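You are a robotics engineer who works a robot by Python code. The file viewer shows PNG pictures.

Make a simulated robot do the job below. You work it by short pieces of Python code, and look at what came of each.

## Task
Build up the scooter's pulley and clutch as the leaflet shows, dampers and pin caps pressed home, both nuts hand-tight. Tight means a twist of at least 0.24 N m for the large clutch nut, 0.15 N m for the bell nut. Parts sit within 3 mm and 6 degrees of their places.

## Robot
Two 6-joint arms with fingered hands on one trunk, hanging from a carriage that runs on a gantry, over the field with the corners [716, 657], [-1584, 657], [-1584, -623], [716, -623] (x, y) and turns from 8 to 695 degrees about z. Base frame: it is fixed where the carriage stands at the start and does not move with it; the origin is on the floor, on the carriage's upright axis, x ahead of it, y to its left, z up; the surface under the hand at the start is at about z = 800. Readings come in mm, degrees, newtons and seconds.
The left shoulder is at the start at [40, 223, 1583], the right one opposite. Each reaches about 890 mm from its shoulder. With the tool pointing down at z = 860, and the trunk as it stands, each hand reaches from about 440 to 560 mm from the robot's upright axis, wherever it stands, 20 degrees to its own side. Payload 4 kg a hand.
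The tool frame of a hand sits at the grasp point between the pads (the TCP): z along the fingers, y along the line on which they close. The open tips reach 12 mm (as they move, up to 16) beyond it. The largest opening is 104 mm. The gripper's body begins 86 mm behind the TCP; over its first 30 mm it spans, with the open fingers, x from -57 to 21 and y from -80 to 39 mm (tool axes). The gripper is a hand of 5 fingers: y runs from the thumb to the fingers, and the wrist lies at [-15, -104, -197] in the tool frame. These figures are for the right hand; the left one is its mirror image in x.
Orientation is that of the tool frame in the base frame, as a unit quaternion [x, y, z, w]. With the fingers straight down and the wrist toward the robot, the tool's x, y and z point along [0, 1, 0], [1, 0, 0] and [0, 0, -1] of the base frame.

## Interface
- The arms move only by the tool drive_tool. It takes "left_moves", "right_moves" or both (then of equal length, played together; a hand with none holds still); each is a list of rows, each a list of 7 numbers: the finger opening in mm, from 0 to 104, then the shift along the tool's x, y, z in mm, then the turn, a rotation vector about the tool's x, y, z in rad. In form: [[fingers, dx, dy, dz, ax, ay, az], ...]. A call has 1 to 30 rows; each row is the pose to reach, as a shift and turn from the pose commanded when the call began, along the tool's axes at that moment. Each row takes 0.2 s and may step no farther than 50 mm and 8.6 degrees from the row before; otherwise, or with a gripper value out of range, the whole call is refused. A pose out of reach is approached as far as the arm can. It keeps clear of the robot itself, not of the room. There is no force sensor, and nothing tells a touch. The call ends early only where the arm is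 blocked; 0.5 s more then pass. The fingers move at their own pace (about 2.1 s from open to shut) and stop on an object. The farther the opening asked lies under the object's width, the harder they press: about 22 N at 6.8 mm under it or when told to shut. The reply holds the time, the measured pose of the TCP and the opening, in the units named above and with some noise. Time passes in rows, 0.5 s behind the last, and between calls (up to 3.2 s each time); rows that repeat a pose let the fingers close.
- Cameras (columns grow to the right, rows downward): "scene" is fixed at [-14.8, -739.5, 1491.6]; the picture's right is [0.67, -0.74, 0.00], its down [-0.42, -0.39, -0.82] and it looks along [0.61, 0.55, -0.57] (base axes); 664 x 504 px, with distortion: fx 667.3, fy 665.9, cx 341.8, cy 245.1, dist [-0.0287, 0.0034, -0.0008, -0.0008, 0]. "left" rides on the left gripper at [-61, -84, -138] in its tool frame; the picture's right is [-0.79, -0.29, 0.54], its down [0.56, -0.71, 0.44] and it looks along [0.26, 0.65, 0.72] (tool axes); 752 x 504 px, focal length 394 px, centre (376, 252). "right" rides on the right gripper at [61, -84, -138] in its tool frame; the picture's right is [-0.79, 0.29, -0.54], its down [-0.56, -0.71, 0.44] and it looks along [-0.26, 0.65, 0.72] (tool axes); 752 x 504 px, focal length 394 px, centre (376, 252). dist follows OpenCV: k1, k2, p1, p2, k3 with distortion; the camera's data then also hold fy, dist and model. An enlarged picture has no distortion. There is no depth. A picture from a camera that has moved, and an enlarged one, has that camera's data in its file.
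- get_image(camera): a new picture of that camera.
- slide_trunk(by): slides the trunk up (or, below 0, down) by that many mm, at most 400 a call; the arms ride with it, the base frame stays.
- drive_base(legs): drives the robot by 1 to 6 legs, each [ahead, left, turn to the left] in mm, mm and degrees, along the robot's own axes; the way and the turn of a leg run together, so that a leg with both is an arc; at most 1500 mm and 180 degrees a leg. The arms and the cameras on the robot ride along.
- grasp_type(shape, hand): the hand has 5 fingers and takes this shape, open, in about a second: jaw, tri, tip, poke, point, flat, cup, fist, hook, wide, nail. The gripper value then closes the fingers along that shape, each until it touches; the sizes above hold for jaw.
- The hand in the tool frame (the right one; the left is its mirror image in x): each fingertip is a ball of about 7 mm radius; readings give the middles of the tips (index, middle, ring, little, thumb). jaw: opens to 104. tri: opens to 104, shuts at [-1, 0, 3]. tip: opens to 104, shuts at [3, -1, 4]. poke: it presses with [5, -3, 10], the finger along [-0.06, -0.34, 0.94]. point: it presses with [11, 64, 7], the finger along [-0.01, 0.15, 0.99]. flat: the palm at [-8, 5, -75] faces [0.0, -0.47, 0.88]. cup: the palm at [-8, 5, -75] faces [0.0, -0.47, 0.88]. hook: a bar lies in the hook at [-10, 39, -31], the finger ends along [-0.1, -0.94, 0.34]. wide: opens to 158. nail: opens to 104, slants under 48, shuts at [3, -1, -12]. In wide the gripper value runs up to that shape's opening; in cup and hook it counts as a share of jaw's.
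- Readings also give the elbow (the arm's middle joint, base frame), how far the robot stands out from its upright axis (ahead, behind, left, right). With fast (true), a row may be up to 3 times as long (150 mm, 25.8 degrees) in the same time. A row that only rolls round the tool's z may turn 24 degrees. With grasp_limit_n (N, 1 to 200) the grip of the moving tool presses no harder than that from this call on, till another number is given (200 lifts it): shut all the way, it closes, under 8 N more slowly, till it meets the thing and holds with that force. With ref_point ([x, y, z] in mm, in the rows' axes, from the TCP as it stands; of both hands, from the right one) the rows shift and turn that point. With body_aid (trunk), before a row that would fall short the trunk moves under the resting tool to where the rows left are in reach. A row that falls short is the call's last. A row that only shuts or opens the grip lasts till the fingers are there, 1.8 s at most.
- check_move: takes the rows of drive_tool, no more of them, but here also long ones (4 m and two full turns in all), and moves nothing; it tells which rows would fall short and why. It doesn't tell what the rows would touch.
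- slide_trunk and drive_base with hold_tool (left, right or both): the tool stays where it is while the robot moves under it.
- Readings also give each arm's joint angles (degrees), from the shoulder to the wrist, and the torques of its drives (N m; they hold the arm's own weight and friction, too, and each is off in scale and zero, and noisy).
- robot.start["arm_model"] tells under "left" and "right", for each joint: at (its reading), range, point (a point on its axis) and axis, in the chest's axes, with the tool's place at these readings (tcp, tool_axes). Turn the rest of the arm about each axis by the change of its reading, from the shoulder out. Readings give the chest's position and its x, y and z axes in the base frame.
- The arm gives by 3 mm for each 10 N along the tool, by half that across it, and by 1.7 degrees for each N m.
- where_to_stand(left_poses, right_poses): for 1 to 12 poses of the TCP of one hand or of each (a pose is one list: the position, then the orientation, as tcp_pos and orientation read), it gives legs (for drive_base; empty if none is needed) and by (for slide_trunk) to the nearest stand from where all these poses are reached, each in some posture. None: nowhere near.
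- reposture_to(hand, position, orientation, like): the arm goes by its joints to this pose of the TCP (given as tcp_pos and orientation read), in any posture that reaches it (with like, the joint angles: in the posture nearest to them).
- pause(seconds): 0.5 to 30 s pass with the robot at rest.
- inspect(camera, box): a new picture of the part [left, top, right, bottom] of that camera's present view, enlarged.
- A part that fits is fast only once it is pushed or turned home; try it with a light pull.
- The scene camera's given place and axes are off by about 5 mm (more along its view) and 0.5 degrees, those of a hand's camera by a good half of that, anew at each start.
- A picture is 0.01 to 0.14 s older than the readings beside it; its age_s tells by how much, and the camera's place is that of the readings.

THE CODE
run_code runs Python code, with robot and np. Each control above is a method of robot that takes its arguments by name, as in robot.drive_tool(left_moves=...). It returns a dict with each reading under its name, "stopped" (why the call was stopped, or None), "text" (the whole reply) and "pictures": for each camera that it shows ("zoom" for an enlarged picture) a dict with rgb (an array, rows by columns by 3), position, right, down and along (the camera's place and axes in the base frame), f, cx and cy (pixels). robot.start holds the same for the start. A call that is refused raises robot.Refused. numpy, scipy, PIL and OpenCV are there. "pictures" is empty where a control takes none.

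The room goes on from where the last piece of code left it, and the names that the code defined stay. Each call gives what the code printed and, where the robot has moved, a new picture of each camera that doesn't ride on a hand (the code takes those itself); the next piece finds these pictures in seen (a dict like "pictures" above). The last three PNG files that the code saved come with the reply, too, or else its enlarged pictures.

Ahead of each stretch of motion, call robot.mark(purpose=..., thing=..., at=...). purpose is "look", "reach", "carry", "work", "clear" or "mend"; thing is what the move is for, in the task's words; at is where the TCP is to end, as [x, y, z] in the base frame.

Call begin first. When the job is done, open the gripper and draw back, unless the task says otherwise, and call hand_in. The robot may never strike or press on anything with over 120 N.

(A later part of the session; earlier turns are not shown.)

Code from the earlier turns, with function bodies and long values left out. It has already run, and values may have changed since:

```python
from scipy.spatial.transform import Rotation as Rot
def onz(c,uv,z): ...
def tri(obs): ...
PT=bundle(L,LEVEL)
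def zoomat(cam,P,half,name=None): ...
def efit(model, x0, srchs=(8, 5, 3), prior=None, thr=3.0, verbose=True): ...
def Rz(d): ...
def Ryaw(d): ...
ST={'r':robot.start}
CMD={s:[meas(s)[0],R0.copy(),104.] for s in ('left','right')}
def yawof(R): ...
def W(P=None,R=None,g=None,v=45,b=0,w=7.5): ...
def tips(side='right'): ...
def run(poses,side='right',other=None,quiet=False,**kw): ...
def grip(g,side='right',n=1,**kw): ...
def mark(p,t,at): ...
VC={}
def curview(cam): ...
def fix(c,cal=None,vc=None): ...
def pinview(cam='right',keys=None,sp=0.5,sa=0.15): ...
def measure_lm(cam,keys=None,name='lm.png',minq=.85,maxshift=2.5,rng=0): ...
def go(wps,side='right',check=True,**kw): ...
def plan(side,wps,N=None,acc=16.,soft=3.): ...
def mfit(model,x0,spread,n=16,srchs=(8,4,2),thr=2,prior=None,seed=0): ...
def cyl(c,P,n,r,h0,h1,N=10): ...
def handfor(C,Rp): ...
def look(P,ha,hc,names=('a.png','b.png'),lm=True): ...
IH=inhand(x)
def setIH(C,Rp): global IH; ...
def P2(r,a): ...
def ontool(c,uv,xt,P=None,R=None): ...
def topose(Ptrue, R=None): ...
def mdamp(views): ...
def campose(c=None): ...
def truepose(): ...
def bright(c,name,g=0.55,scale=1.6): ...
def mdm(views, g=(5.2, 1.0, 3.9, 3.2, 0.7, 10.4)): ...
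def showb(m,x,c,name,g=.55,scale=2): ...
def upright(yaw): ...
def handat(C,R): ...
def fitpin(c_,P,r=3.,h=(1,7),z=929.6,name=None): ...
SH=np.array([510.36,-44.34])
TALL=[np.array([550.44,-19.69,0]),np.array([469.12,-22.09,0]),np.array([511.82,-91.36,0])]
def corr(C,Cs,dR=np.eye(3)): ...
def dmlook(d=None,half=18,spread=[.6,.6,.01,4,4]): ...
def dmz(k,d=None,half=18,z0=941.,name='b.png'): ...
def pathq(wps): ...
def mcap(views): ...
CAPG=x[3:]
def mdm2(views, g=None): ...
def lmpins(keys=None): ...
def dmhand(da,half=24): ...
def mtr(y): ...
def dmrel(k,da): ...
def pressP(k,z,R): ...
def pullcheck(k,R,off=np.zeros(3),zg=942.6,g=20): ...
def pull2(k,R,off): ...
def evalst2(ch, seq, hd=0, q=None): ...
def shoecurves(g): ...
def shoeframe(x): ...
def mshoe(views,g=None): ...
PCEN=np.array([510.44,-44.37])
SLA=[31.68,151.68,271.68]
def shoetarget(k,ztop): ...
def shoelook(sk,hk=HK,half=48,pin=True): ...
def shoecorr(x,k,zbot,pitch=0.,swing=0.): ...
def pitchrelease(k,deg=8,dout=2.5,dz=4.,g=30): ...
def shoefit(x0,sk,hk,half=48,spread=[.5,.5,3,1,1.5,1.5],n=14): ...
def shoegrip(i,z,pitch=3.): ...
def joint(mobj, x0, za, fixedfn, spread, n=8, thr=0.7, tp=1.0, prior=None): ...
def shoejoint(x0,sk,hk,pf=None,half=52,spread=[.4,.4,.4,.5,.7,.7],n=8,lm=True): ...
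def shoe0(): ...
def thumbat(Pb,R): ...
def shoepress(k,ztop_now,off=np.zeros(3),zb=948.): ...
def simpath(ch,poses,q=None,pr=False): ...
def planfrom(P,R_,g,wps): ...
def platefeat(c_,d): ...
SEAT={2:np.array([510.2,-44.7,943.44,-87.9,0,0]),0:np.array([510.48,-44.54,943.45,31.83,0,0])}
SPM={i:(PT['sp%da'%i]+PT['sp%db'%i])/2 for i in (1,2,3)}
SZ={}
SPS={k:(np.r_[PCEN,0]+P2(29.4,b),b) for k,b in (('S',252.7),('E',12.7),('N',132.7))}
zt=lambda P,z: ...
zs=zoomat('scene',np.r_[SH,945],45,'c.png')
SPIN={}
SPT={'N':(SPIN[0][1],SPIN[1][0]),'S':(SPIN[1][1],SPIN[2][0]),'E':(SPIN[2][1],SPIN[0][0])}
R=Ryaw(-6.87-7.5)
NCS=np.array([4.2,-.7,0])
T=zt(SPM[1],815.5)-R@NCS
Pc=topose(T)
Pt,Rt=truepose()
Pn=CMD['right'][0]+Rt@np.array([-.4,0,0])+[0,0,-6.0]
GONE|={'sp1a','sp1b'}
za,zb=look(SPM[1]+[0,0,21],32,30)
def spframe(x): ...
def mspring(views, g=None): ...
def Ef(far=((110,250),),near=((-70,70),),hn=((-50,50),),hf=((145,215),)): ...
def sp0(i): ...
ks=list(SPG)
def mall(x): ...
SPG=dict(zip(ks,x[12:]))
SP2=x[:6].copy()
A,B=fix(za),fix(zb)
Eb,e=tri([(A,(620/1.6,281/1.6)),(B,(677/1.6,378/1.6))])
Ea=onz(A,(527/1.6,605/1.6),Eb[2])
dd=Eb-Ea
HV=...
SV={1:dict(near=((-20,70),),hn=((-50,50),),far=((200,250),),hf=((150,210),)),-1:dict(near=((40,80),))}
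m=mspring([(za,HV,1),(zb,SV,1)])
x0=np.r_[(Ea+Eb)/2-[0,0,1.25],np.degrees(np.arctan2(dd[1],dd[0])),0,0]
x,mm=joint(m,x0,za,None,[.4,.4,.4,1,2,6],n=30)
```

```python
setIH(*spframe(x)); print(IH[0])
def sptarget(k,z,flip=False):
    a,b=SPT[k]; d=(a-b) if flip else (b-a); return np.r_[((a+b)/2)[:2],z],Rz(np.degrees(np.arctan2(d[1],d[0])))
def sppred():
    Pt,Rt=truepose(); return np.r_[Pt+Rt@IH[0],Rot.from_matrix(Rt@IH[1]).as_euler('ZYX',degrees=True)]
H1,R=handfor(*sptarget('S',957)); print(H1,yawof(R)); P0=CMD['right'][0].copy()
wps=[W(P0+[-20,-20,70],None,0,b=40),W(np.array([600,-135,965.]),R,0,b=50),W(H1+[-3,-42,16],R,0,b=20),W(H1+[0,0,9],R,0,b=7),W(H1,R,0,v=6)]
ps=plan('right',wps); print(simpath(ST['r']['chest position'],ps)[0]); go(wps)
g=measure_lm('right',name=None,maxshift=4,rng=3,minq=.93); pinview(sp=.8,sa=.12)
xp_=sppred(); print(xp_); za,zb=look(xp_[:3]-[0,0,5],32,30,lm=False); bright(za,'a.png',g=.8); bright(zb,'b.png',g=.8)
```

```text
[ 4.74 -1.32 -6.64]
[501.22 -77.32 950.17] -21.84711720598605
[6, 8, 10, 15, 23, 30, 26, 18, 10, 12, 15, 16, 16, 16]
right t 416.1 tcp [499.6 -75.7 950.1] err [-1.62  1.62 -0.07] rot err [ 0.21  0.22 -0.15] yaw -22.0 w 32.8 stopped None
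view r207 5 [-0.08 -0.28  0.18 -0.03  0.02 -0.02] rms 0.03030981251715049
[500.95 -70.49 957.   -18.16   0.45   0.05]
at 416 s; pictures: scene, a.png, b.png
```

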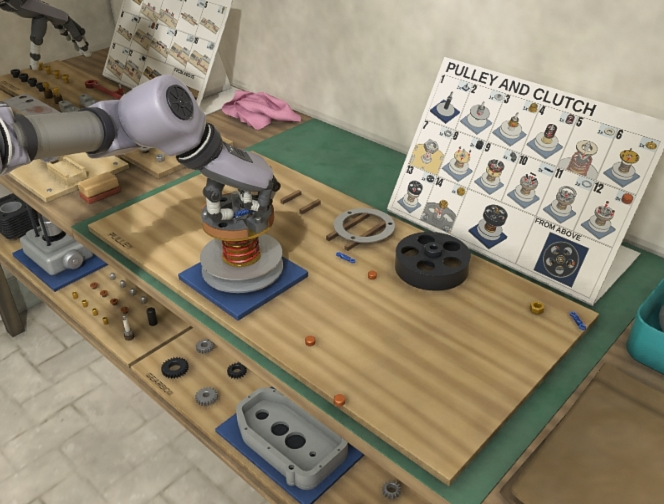

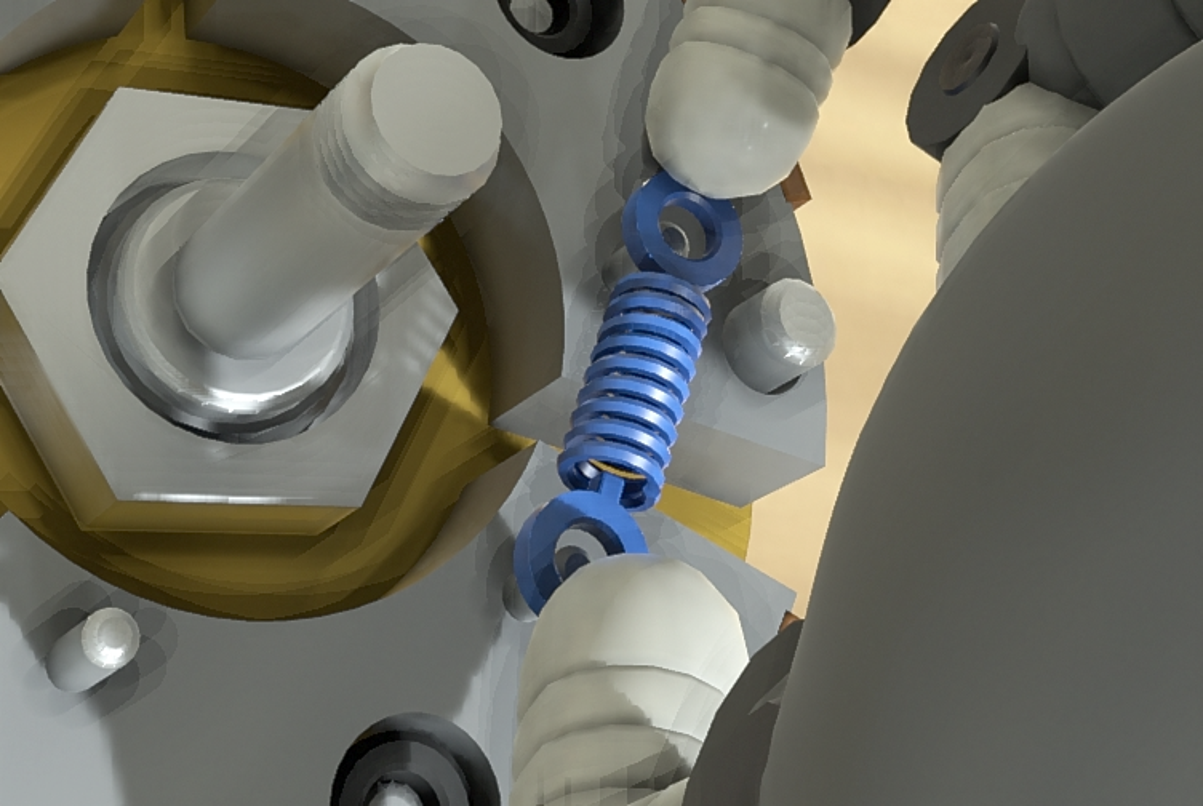

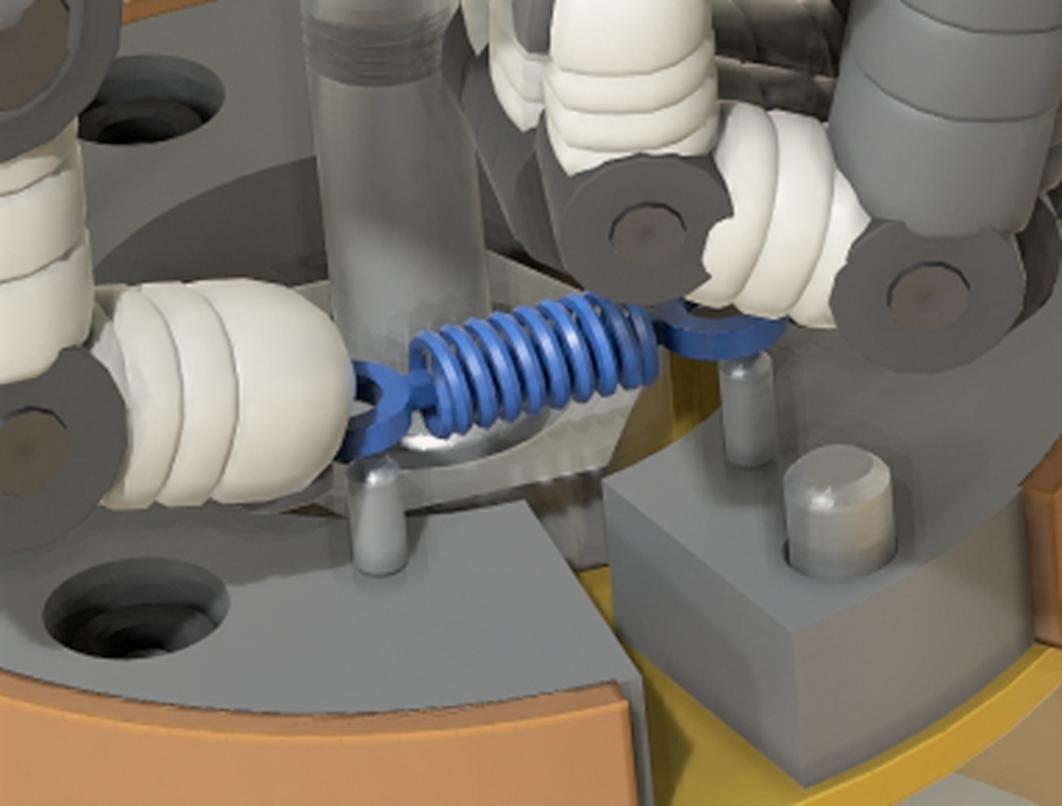

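```python
def spjoint(SVd,pf,HVd=None,spread=[.5,.5,.5,1,1.5,4],n=16,x0=None,lm=True,coil=(1,1)):
    if lm:
        g=measure_lm('right',name=None,maxshift=4,rng=3,minq=.93)
        if g: pinview(sp=.8,sa=.12)
    x0=sppred() if x0 is None else x0
    za=zoomat('right',x0[:3]-[0,0,3],30); zb=zoomat('scene',x0[:3]-[0,0,4],26); zr=zoomat('right',np.r_[SH,948],58) if pf else None
    m=mspring([(za,HVd or HV,coil[0])]+([(zb,SVd,coil[1])] if SVd is not None else []))
    x,mm=joint(m,x0,za,(lambda: platefeat(zr,pf)) if pf else None,spread,n,prior=[50,50,50,50,50,8])
    showb(mm,x,za,'a.png',g=.8,scale=1.3); showb(mm,x,zb,'b.png',g=.8,scale=1.3)
    if pf: showb(mm,x,zr,'c.png',g=.8,scale=1.2)
    setIH(*spframe(x)); return x,za,zb
def spcorr(x,k,z,flip=False):
    C,Rp=spframe(x); Ct,Rt_=sptarget(k,z,flip); a,b=SPT[k][::-1] if flip else SPT[k]
    print('eye offs',np.round((C-15*Rp[:,0]-a)[:2],2),np.round((C+15*Rp[:,0]-b)[:2],2),'z',round(C[2],2),'IH',IH[0])
    return corr(C,Ct,Rt_@Rp.T)
SVS={1:dict(near=((-50,60),)),-1:dict(near=((20,80),),far=((110,170),))}
PFS=dict(tall=(2,),h0=15,tip=True,shoes={1:'i0 i1 p1 e0',2:'i0 i1 e0 vi0',0:'i1 i2 p2 p1 big'})
x,za,zb=spjoint(SVS,PFS,lm=False); Pn,Rn=spcorr(x,'S',954.0)
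for P in SPT['S']: print(fitpin(zb,P,r=2,h=(.8,6),z=943.2),P)
```

```text
score 0.71 [500.85 -71.17 956.31 -19.14   0.6   -0.07  -0.19   0.03   0.23]
  score 0.71 [500.85 -71.18 956.31 -19.14   0.6    0.01  -0.19   0.03   0.23]
  score 0.71 [500.86 -71.17 956.3  -19.16   0.62  -0.17  -0.19   0.03   0.23]
eye offs [-0.76  1.83] [-1.01  1.22] z 956.31 IH [ 4.07 -0.95 -5.74]
[487.61 -67.88] n 34 med 0.24
[487.61 -67.88] [487.44 -68.08 943.42]
[516.11 -77.14] n 33 med 0.25
[516.11 -77.14] [516.03 -77.31 943.43]
at 416 s; pictures: a.png, b.png, c.png
```

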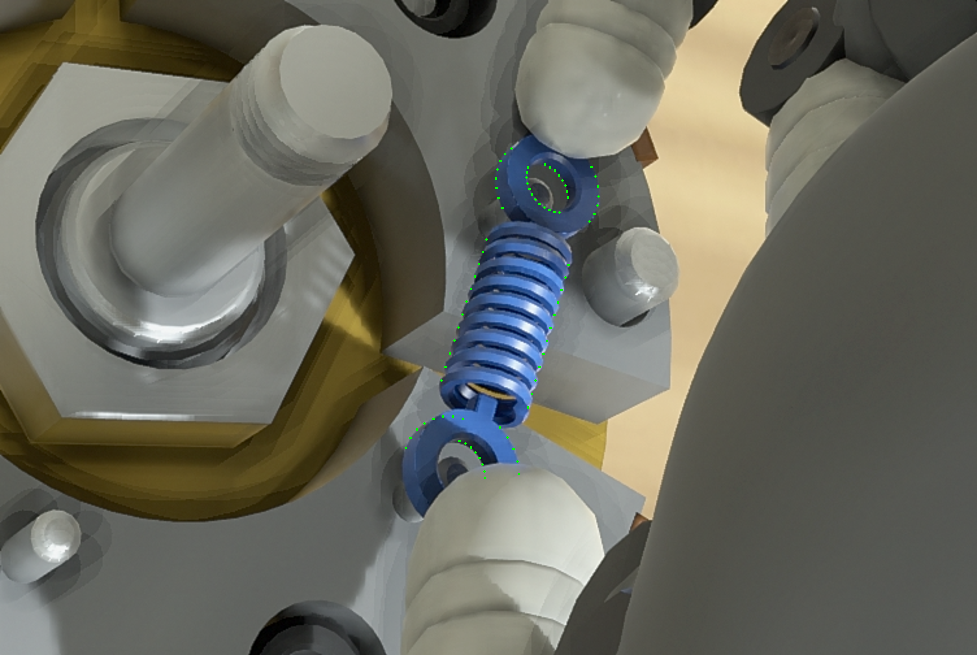

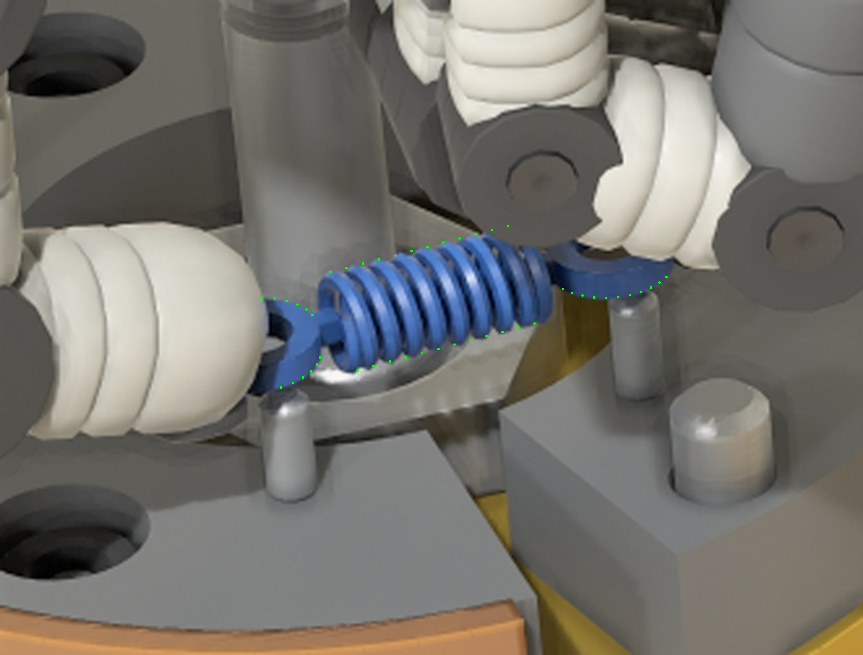

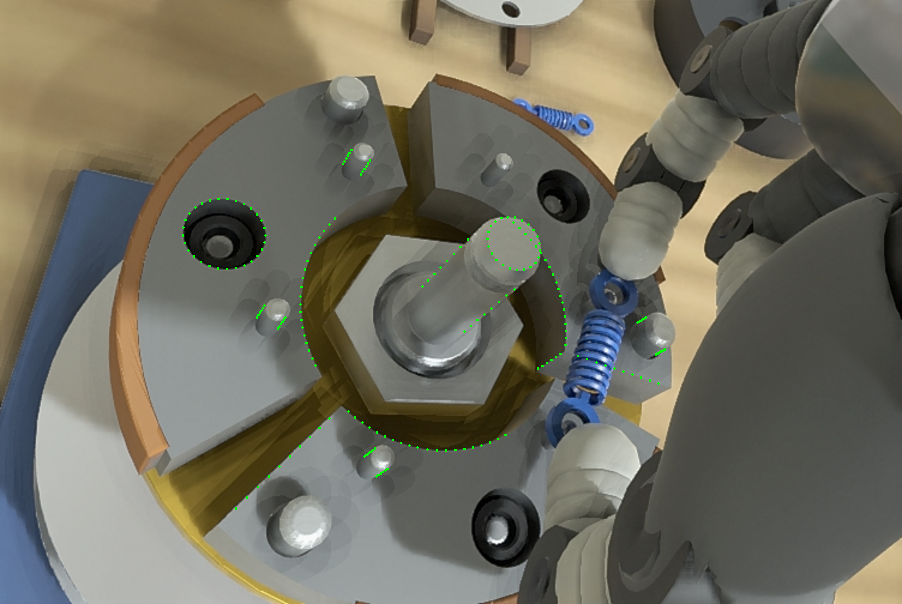

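```python
go([W(Pn,Rn,0,v=2,w=1)])
x,za,zb=spjoint(SVS,PFS); Pn,Rn=spcorr(x,'S',953.3)
C,Rp=spframe(x); e=np.linalg.norm((C-sptarget('S',0)[0])[:2])
if e<1.2:
    go([W(Pn,Rn,0,v=1.2,w=1),W(Pn-[0,0,4.0],Rn,0,v=1.5)])
    x,za,zb=spjoint(SVS,PFS); _=spcorr(x,'S',949.5); print(tips()[[0,4]].tolist())
```

```text
right t 417.1 tcp [502.3 -76.4 947.6] err [ 0.05  2.47 -0.27] rot err [-0.14  0.47 -0.27] yaw -20.9 w 32.8 stopped None
view r208 5 [ 0.52  0.74  0.05 -0.   -0.    0.01] rms 0.026369816349273437
  score 0.73 [501.81 -72.27 954.07 -18.    -0.04  -0.33  -0.16  -0.02   0.14]
  score 0.73 [501.81 -72.27 954.07 -18.    -0.05  -0.39  -0.16  -0.02   0.13]
  score 0.73 [501.81 -72.26 954.07 -17.99  -0.04  -0.27  -0.16  -0.02   0.12]
eye offs [0.11 0.45] [0.05 0.4 ] z 954.07 IH [ 4.05 -0.97 -5.76]
right t 418.4 tcp [500.5 -77.8 943.2] err [-1.69  1.46  0.13] rot err [-0.23 -0.01 -0.4 ] yaw -20.9 w 32.8 stopped None
view r209 5 [ 0.19  0.71  0.49 -0.06 -0.01 -0.06] rms 0.041192283054344594
  score 0.72 [501.3  -73.33 949.78 -18.1   -0.18  -0.76  -0.36   0.18   0.5 ]
  score 0.72 [501.29 -73.32 949.78 -18.09  -0.18  -0.65  -0.36   0.17   0.49]
  score 0.72 [501.29 -73.31 949.77 -18.09  -0.18  -0.59  -0.36   0.18   0.49]
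eye offs [-0.39 -0.58] [-0.47 -0.68] z 949.78 IH [ 4.07 -0.88 -5.74]
[[8.4, 21.8, -11.9], [1.3, -24.9, -13.2]]
at 418 s; pictures: scene, a.png, b.png, c.png
```

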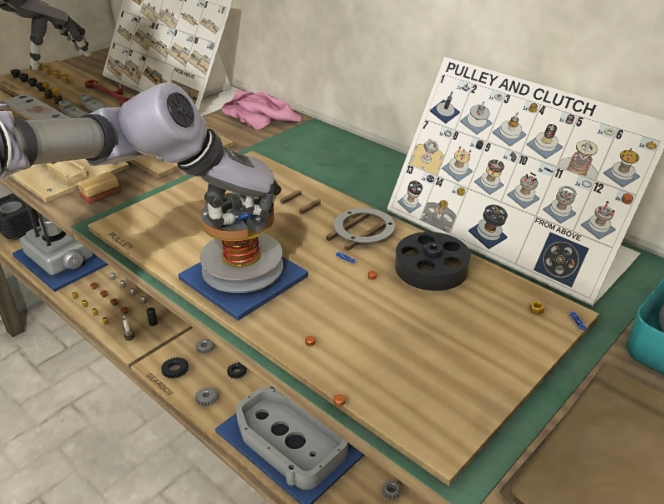

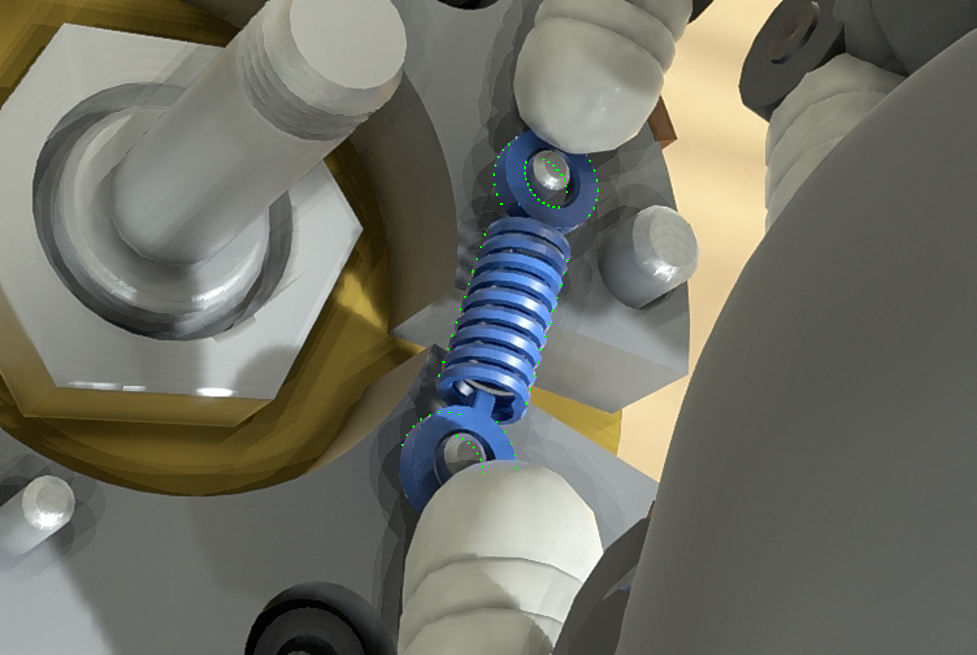

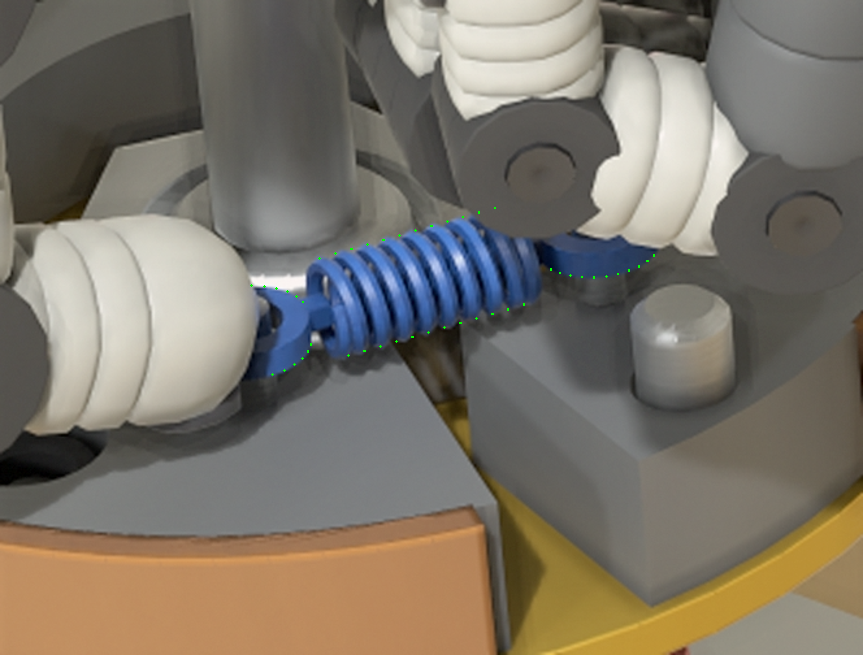

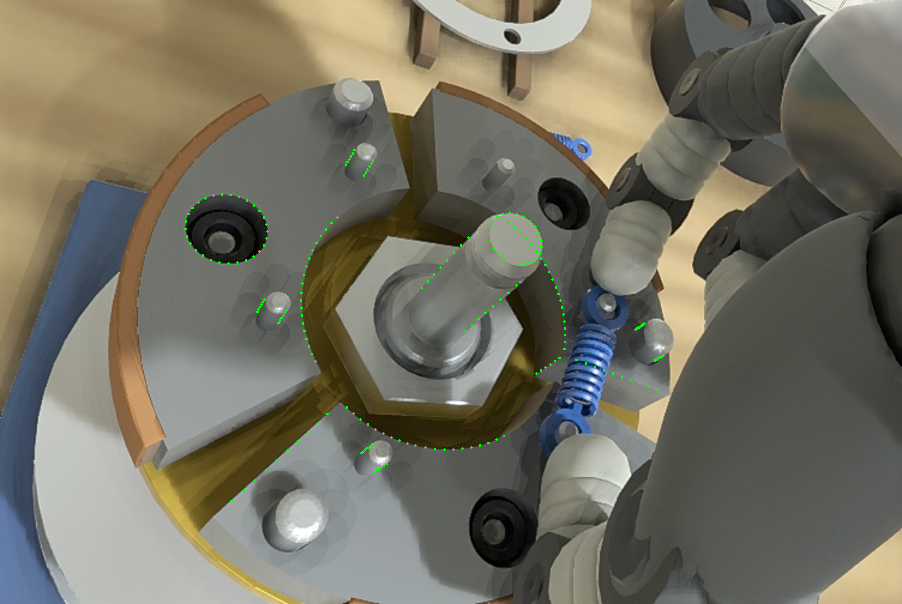

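```python
mark('clear','link spring',CMD['right'][0]+[0,0,30])
grip(47)
zc=zoomat('scene',zt(SPS['S'][0],947),26,'c.png')
NCS=np.array([4.5,-.7,0]); R=Ryaw(SP2[3]+180-5.5); T=zt(SP2,816)-R@NCS
mark('reach','link spring',zt(T,810))
P0,R_,_=CMD['right']; P0=P0.copy()
wps=[W(P0+[0,-4,24],R_,47,b=12),W(np.array([560,-150,950.]),Ryaw(10),47,b=40,w=8.3),W(T+[-10,-5,45],R,47,b=20,w=8.3),W(T,R,47,v=12)]
ps=plan('right',wps); print(simpath(ST['r']['chest position'],ps)[0]); go(wps)
za,zb=look(SP2[:3]+[0,0,2],40,36); Pt,Rt=truepose(); print(Pt-T,tips()[[0,4]].tolist())
```

```text
right t 419.8 tcp [500.5 -77.9 943.2] err [-1.69  1.36  0.13] rot err [-0.23 -0.01 -0.4 ] yaw -20.9 w 48.0 stopped None
[15, 13, 13, 14, 17, 19, 21, 27, 35, 45, 49, 45, 39, 32, 28, 27, 28, 28, 21, 16, 14]
right t 424.3 tcp [ 664.  -132.   816.8] err [-1.67 -0.01  0.8 ] rot err [ 0.12  0.23 -0.23] yaw 88.4 w 48.0 stopped None
view r211 3 [-0.63  0.57  0.24 -0.   -0.02 -0.  ] rms 0.02393443675915542
[-2.75 -0.25  0.43] [[8.8, 30.0, -12.6], [0.2, -29.9, -13.0]]
at 424 s; pictures: scene, c.png, a.png, b.png
```

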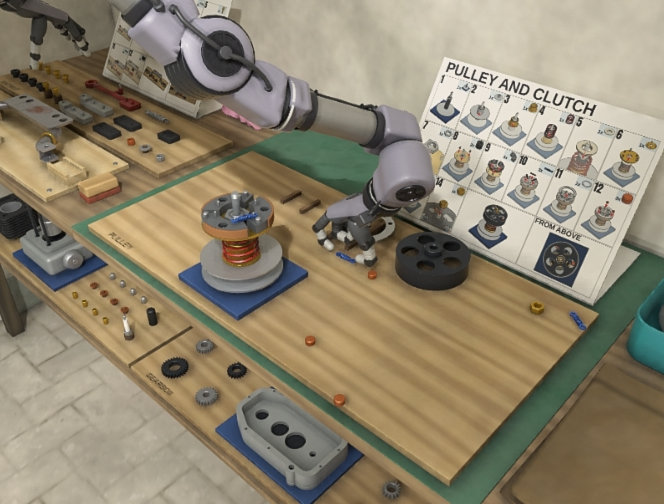

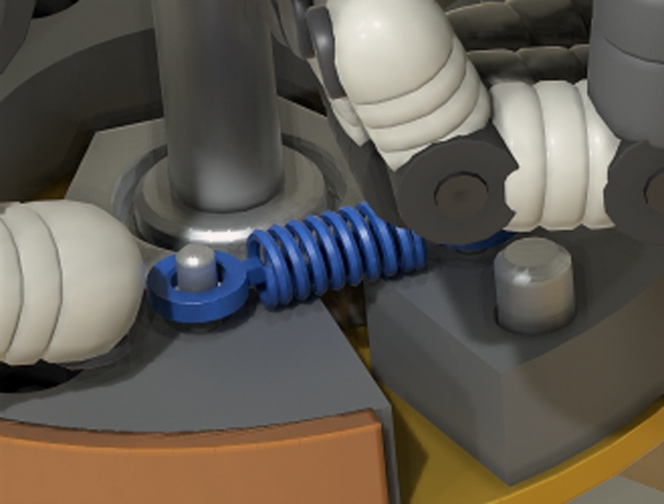

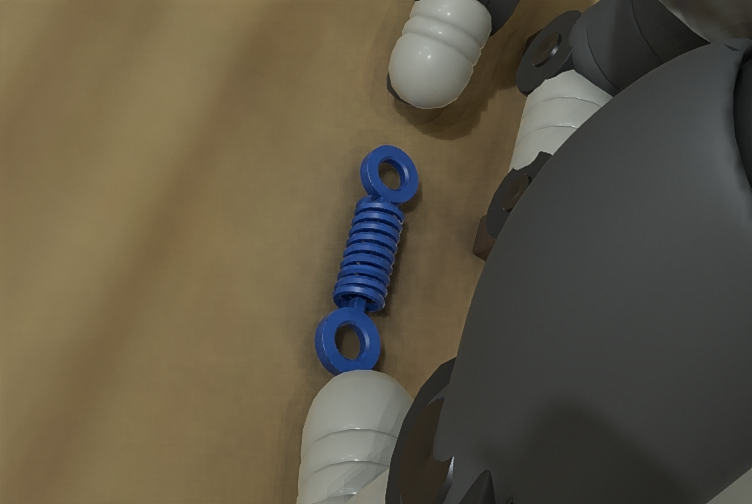

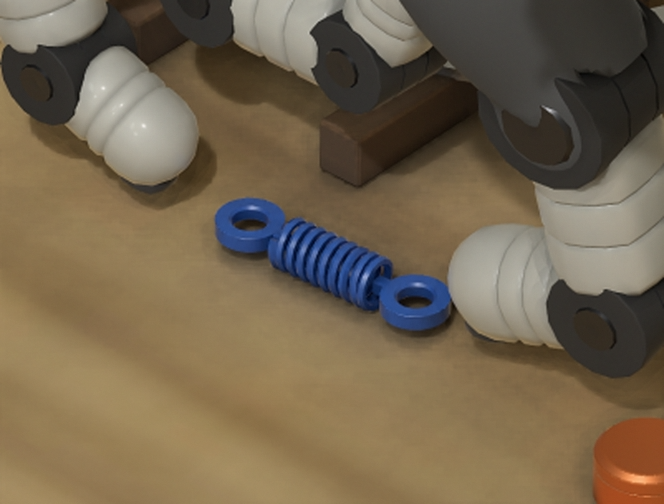

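```python
q=ontool(zb,(595,328),9.5,Pt,Rt); print('IP',q,Pt+Rt@q)
q=ontool(zb,(37,83),17,Pt,Rt); print('DIP',q,Pt+Rt@q)
cb_=zoomat('scene',PT['cap1']-[0,0,3],22)
m=mcap([(cb_,dict(far=[(130,230)],bot=[(-70,70)],side=(0,1)))]); x=efit(m,np.r_[PT['cap1'][:2],820.34,CAPG],srchs=(8,4,2),thr=1,prior=[2,2,.01,.01,.01,.01]); showb(m,x,cb_,'a.png',g=.9,scale=1.3); print(Rt.T@(x[:3]-Pt)); PT['cap1']=np.r_[x[:2],821.4]
```

```text
IP [  9.5  -57.47 -23.2 ] [ 651.87 -189.45  839.6 ]
DIP [ 17.    43.88 -18.36] [647.17 -87.93 834.86]
[ 654.79 -197.05  820.34    7.48    6.77    7.5 ] n 50 med 0.23
[  6.34 -65.01  -3.96]
at 424 s; pictures: a.png
```

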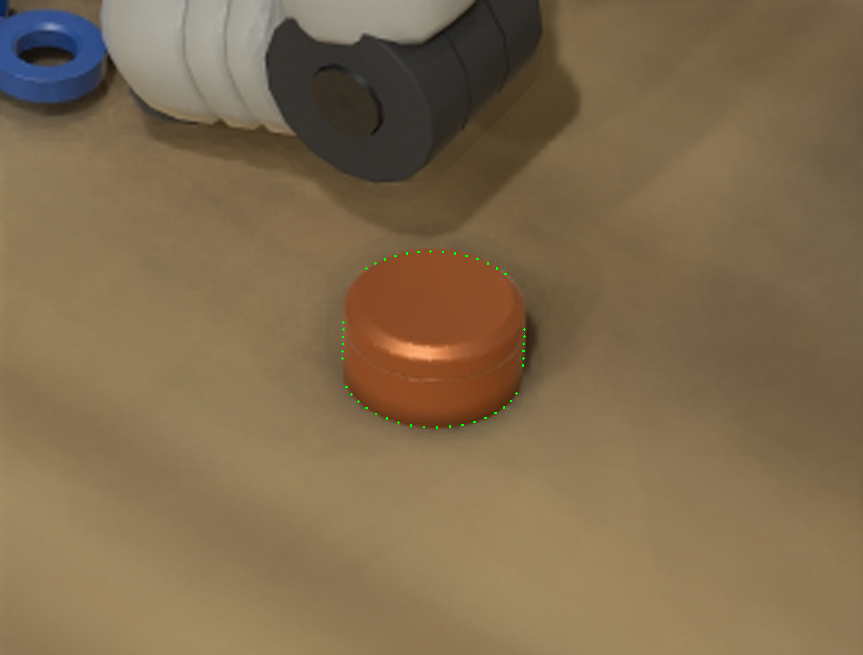

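```python
Pn=topose(zt(T,809.5)); go([W(Pn+[0,0,3],R,47,v=3,b=2),W(Pn,R,47,v=3)])
za,zb=look(SP2[:3]+[0,0,2],40,36); Pt,Rt=truepose(); e=Pt-zt(T,809.6); print(e)
if np.linalg.norm(e[:2])<1.5 and e[2]<1.0:
    grip(0,grasp_limit_n=5); print(tips()[[0,4]].tolist())
    GONE|={'sp2a','sp2b'}; mark('carry','link spring',zt(SPS['E'][0],942))
    run([(Pn+[0,0,h],R,0) for h in (4,11,18,21)]); print(tips()[[0,4]].tolist())
    SVE={1:Ef(near=((-70,30),),far=((110,160),)),-1:dict(near=((-70,-10),),far=((190,250),))}
    x,za,zb=spjoint(SVE,None,x0=np.r_[SP2[:2],817.5+19,SP2[3]+180,0,0],spread=[.8,.8,.8,2,2,5],n=30); print(IH[0],x[3]-yawof(truepose()[1]))
```

```text
right t 425.7 tcp [ 665.4 -130.   810. ] err [-3.02  1.74  0.93] rot err [ 0.12  0.23 -0.23] yaw 88.4 w 48.0 stopped None
view r212 2 [-1.15 -0.72 -0.89 -0.   -0.    0.01] rms 0.015876202462367074
[-0.47  1.   -0.21]
right t 427.0 tcp [ 665.8 -130.1  810.5] err [-2.62  1.64  1.43] rot err [ 0.12  0.23 -0.23] yaw 88.4 w 35.3 stopped None
[[8.3, 22.0, -12.8], [0.6, -24.1, -14.2]]
right t 428.3 tcp [ 665.8 -132.1  829.9] err [-2.62 -0.36 -0.17] rot err [ 0.12  0.23 -0.23] yaw 88.4 w 13.9 stopped None
[[6.9, 10.5, -12.7], [0.9, -16.8, -13.3]]
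view r214 1 [-0.56  0.3  -0.47 -0.    0.02  0.02] rms 0.014410604520657537
  score 0.52 [ 661.13 -131.88  835.86   94.5     2.21  -10.15    0.49    0.05    0.57]
  score 0.51 [ 659.56 -134.38  837.85   91.47    1.58   -0.92   -0.4    -0.05   -1.09]
  score 0.50 [ 659.33 -134.22  837.72   93.75    0.64   -5.04    0.03   -0.59   -0.59]
[ 5.63 -0.95 -6.56] 6.094558546901268
at 429 s; pictures: scene, a.png, b.png
```

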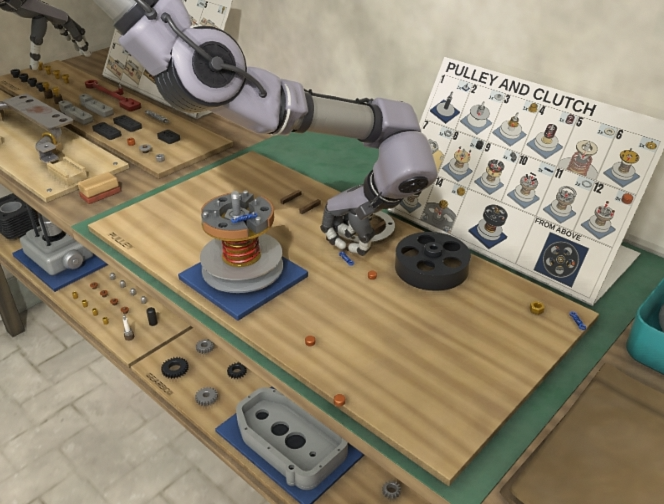

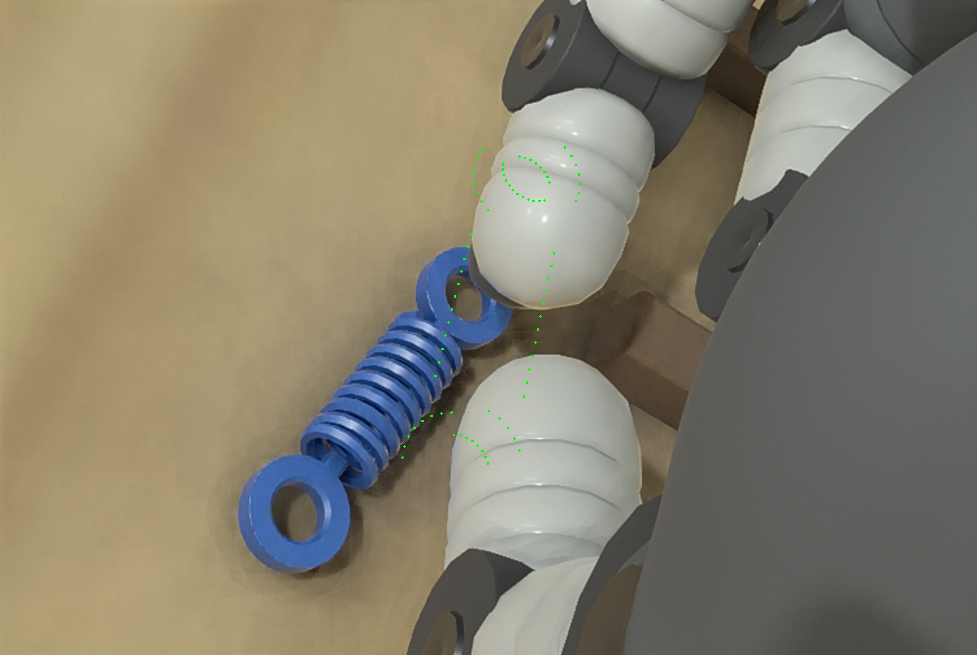

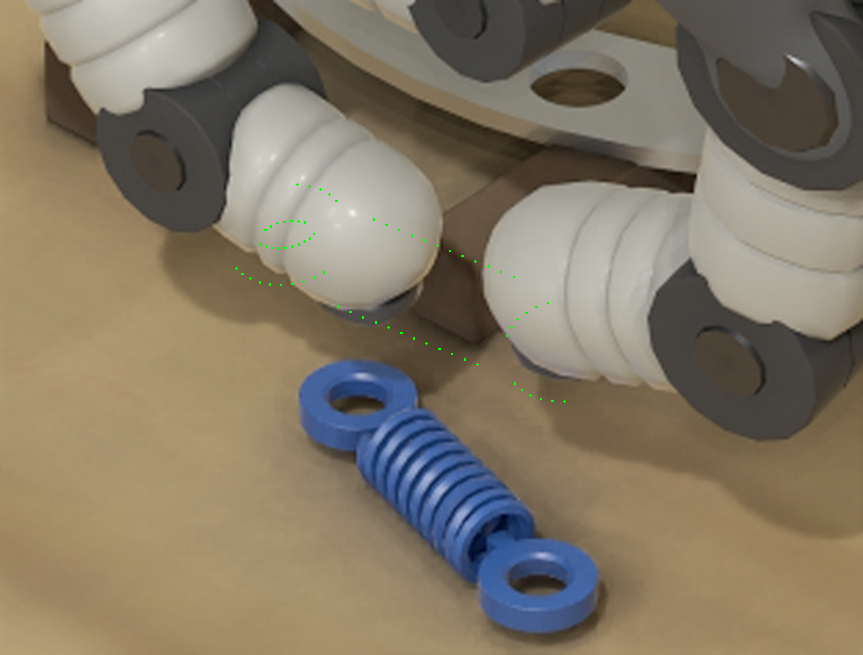

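```python
GONE-={'sp2a','sp2b'}; GONE|={'sp2a','sp2b'}
B=fix(zb); Ea=onz(B,(540/1.3,568/1.3),818.7); Eb=onz(B,(358/1.3,391/1.3),818.7); dd=Eb-Ea; print(Ea,Eb,np.linalg.norm(dd))
m=mspring([(zb,{1:Ef(near=((-70,20),)),-1:Ef(far=((110,170),))},1),(za,{-1:Ef(far=((150,270),),near=((-90,70),)),1:dict(near=((-90,-10),))},1)])
x,mm=joint(m,np.r_[((Ea+Eb)/2)[:2],817.5,np.degrees(np.arctan2(dd[1],dd[0])),0,0],za,None,[.3,.3,.01,1,.1,.1],n=10,prior=[2,2,.01,5,.1,.1]); showb(mm,x,za,'a.png',g=.8,scale=1.3); showb(mm,x,zb,'b.png',g=.8,scale=1.3); SP2=x.copy()
NCS=np.array([4.4,-1.,0]); R=Ryaw(SP2[3]-10); T=zt(SP2,809.6)-R@NCS
mark('mend','link spring',T)
print(R.T@(PT['cap1']-T))
```

```text
[ 655.74 -149.94  818.7 ] [ 664.16 -121.42  818.7 ] 29.73656599593727
  score 0.88 [ 659.44 -135.97  817.5    72.89    0.     -0.     -1.13   -0.3    -0.62]
  score 0.88 [ 659.44 -135.98  817.5    72.9    -0.01    0.03   -1.15   -0.33   -0.57]
  score 0.88 [ 659.44 -135.98  817.5    72.9    -0.01   -0.05   -1.15   -0.32   -0.59]
[-19.29 -57.49 -11.8 ]
at 429 s; pictures: a.png, b.png
```

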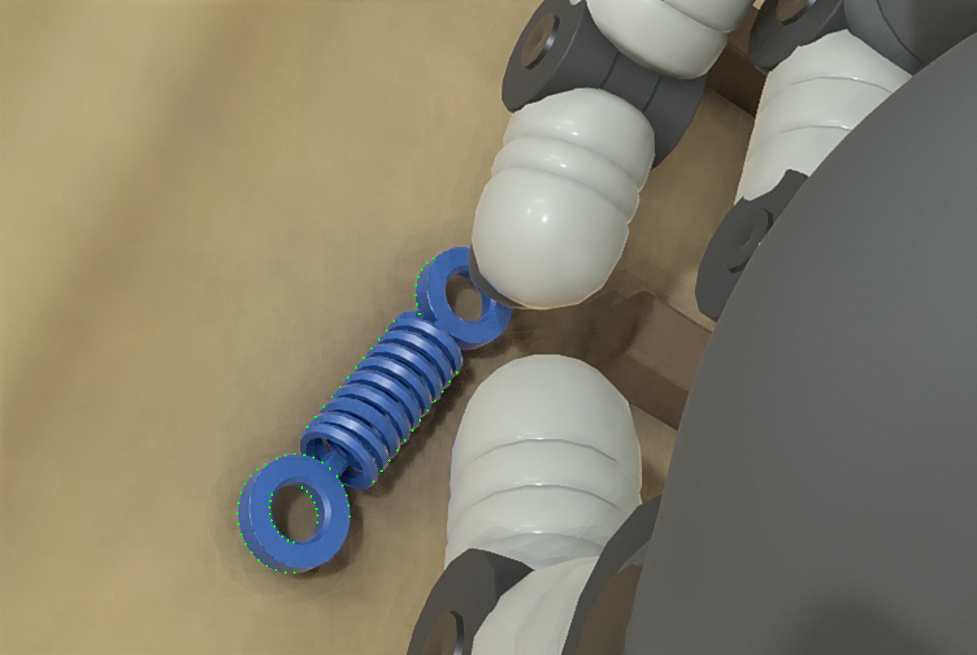

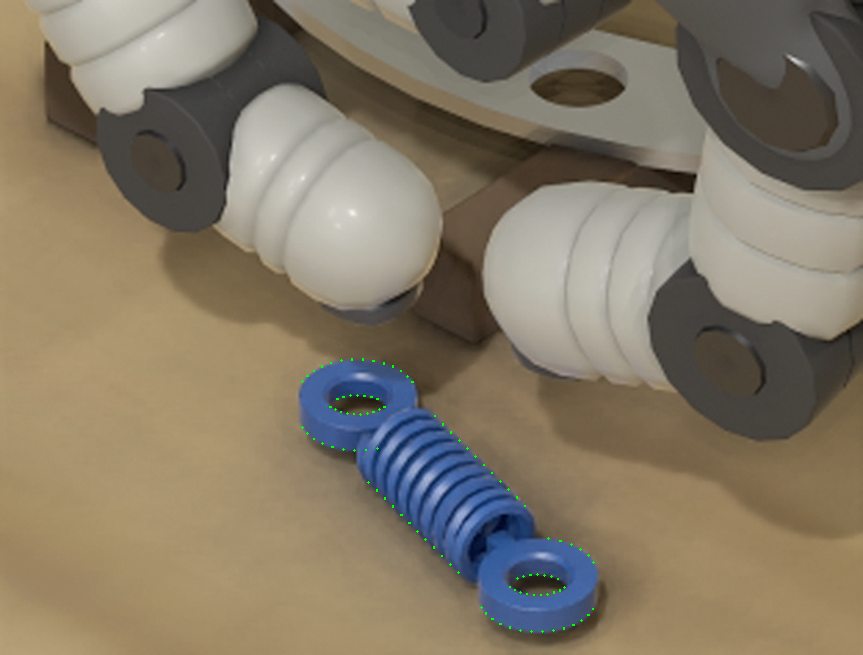

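```python
for uv,z_ in (((478,343),813.6),((415,305),813.6),((48,122),813.6),((97,140),813.6)):
    Q=onz(B,np.array(uv)/1.3,z_); print(Q,R.T@(Q-T))
```

```text
[ 681.72 -119.63  813.6 ] [-7.98 23.7  -4.  ]
[ 682.22 -111.75  813.6 ] [-4.84 30.94 -4.  ]
[680.85 -68.73 813.6 ] [15.98 68.61 -4.  ]
[681.77 -73.89 813.6 ] [12.82 64.44 -4.  ]
at 429 s; pictures: none, as the robot has not moved
```

```python
def splocate(xs,HVd=None):
    # pins the hand view on the lying spring and gives its place in the tool frame
    za=zoomat('right',xs[:3],30); m=mspring([(za,HVd or {-1:dict(far=((150,260),),near=((-110,-40),),hf=((145,215),)),1:Ef(far=((100,250),),near=((-90,-10),))},1)])
    v=curview('right'); VC.pop(v,None); g=measure_lm('right',name=None,maxshift=4,rng=3,minq=.93)
    if g: pinview(sp=.8,sa=.12)
    y=mfit(lambda t: m(xs-np.r_[t,0,0,0]),np.zeros(3),[1,1,.5],n=16,thr=.7,prior=[3,3,.6]); VC[v]=VC.get(v,np.zeros(6))+np.r_[y,0,0,0]; showb(m,xs,za,'a.png',g=.8,scale=1.2)
    Pt,Rt=truepose(); C,Rp=spframe(xs); print('tcp',Pt,'eyes',Rt.T@(C-15*Rp[:,0]-Pt),Rt.T@(C+15*Rp[:,0]-Pt),tips()[[0,4]].tolist()); return Pt,Rt
Pc=topose(T)
grip(47,quiet=True)
go([W(Pc+[0,0,12],R,47,b=4),W(Pc+[0,0,3.5],R,47,v=4)])
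Pt,Rt=splocate(SP2); print(Pt-T)
```

```text
right t 431.9 tcp [ 665.7 -136.6  814.5] err [-0.89  0.83 -0.  ] rot err [ 0.08  0.33 -0.08] yaw 62.8 w 47.1 stopped None
  score 0.78 [-1.04  0.48 -0.72]
  score 0.77 [-1.07  0.46 -0.67]
  score 0.76 [-1.03  0.47 -0.7 ]
tcp [ 664.62 -136.22  814.06] eyes [  2.12 -16.92  -3.39] [ 7.35 12.62 -3.45] [[8.3, 29.4, -11.9], [-0.2, -31.1, -13.3]]
[0.81 0.87 4.46]
at 432 s; pictures: scene, a.png
```

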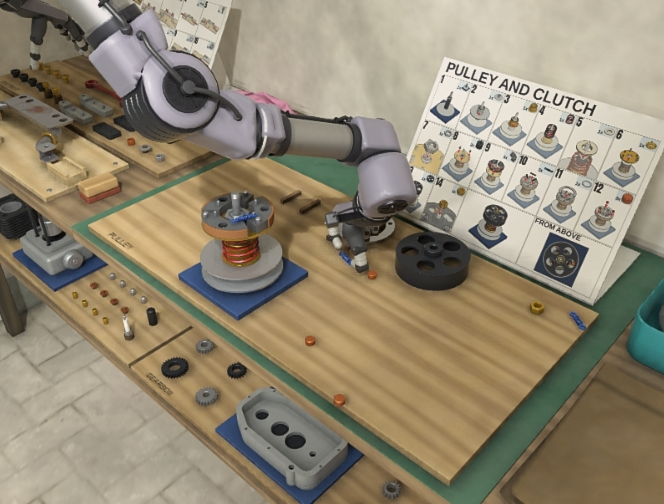

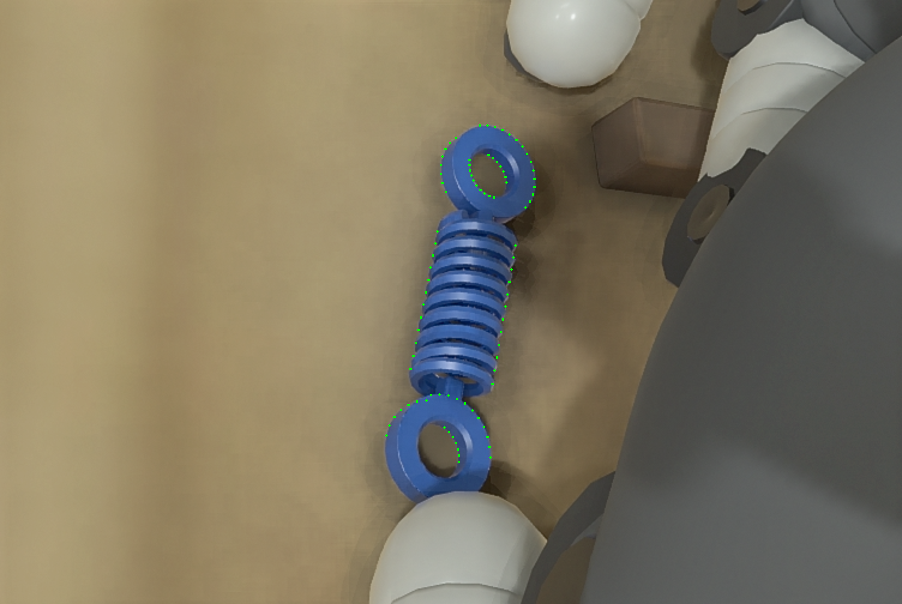

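```python
Pn=CMD['right'][0]+Rt@np.array([.7,-.9,0])+[0,0,-4.3]
go([W(Pn,R,47,v=2.5)]); Pt,Rt=splocate(SP2)
C,Rp=spframe(SP2); ea=Rt.T@(C-15*Rp[:,0]-Pt)
if abs(ea[0]-1.4)<.9 and Pt[2]<810.6:
    grip(0,grasp_limit_n=3.5); print(tips()[[0,4]].tolist())
    mark('carry','link spring',zt(SPS['E'][0],942))
    run([(Pn+[0,0,h],R,0) for h in (4,11,18,21)]); print(tips()[[0,4]].tolist())
    SVE={1:dict(near=((-70,30),)),-1:dict(near=((-70,-10),))}
    x,za,zb=spjoint(SVE,None,x0=np.r_[SP2[:2],817.5+19,SP2[3],0,0],spread=[.8,.8,.8,2,2,5],n=30); print(IH[0],x[3]-yawof(truepose()[1]))
```

```text
right t 432.8 tcp [ 663.9 -135.8  809.4] err [-1.65  2.11 -0.81] rot err [-0.    0.47 -0.08] yaw 62.8 w 47.1 stopped None
  score 0.80 [1.52 0.04 0.23]
  score 0.80 [1.44 0.   0.36]
  score 0.80 [1.47 0.01 0.31]
tcp [ 662.84 -136.48  809.41] eyes [  0.71 -15.89  -8.04] [ 5.9  13.65 -8.1 ] [[8.3, 29.4, -11.9], [-0.2, -31.1, -13.3]]
right t 434.1 tcp [ 665.1 -136.9  810.8] err [-0.45  1.01  0.59] rot err [-0.03  0.36 -0.08] yaw 62.8 w 33.5 stopped None
[[8.4, 22.4, -12.8], [0.5, -25.8, -13.2]]
right t 435.2 tcp [ 663.  -138.3  828.9] err [-2.55 -0.39 -2.31] rot err [-0.03  0.36 -0.08] yaw 62.8 w 30.6 stopped None
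[[8.4, 21.2, -11.6], [0.3, -24.9, -12.7]]
  score 0.49 [ 657.27 -137.55  837.34   75.67   -3.79    0.97    0.37   -0.35   -0.67]
  score 0.45 [ 660.65 -136.11  836.05   75.4    -2.17    2.23    0.08   -0.05    0.11]
  score 0.44 [ 655.73 -138.61  840.66   73.72    1.56    2.79    0.06   -1.68   -2.56]
[ 7.18 -2.16 -7.72] 12.719442239712436
at 435 s; pictures: scene, a.png, b.png
```

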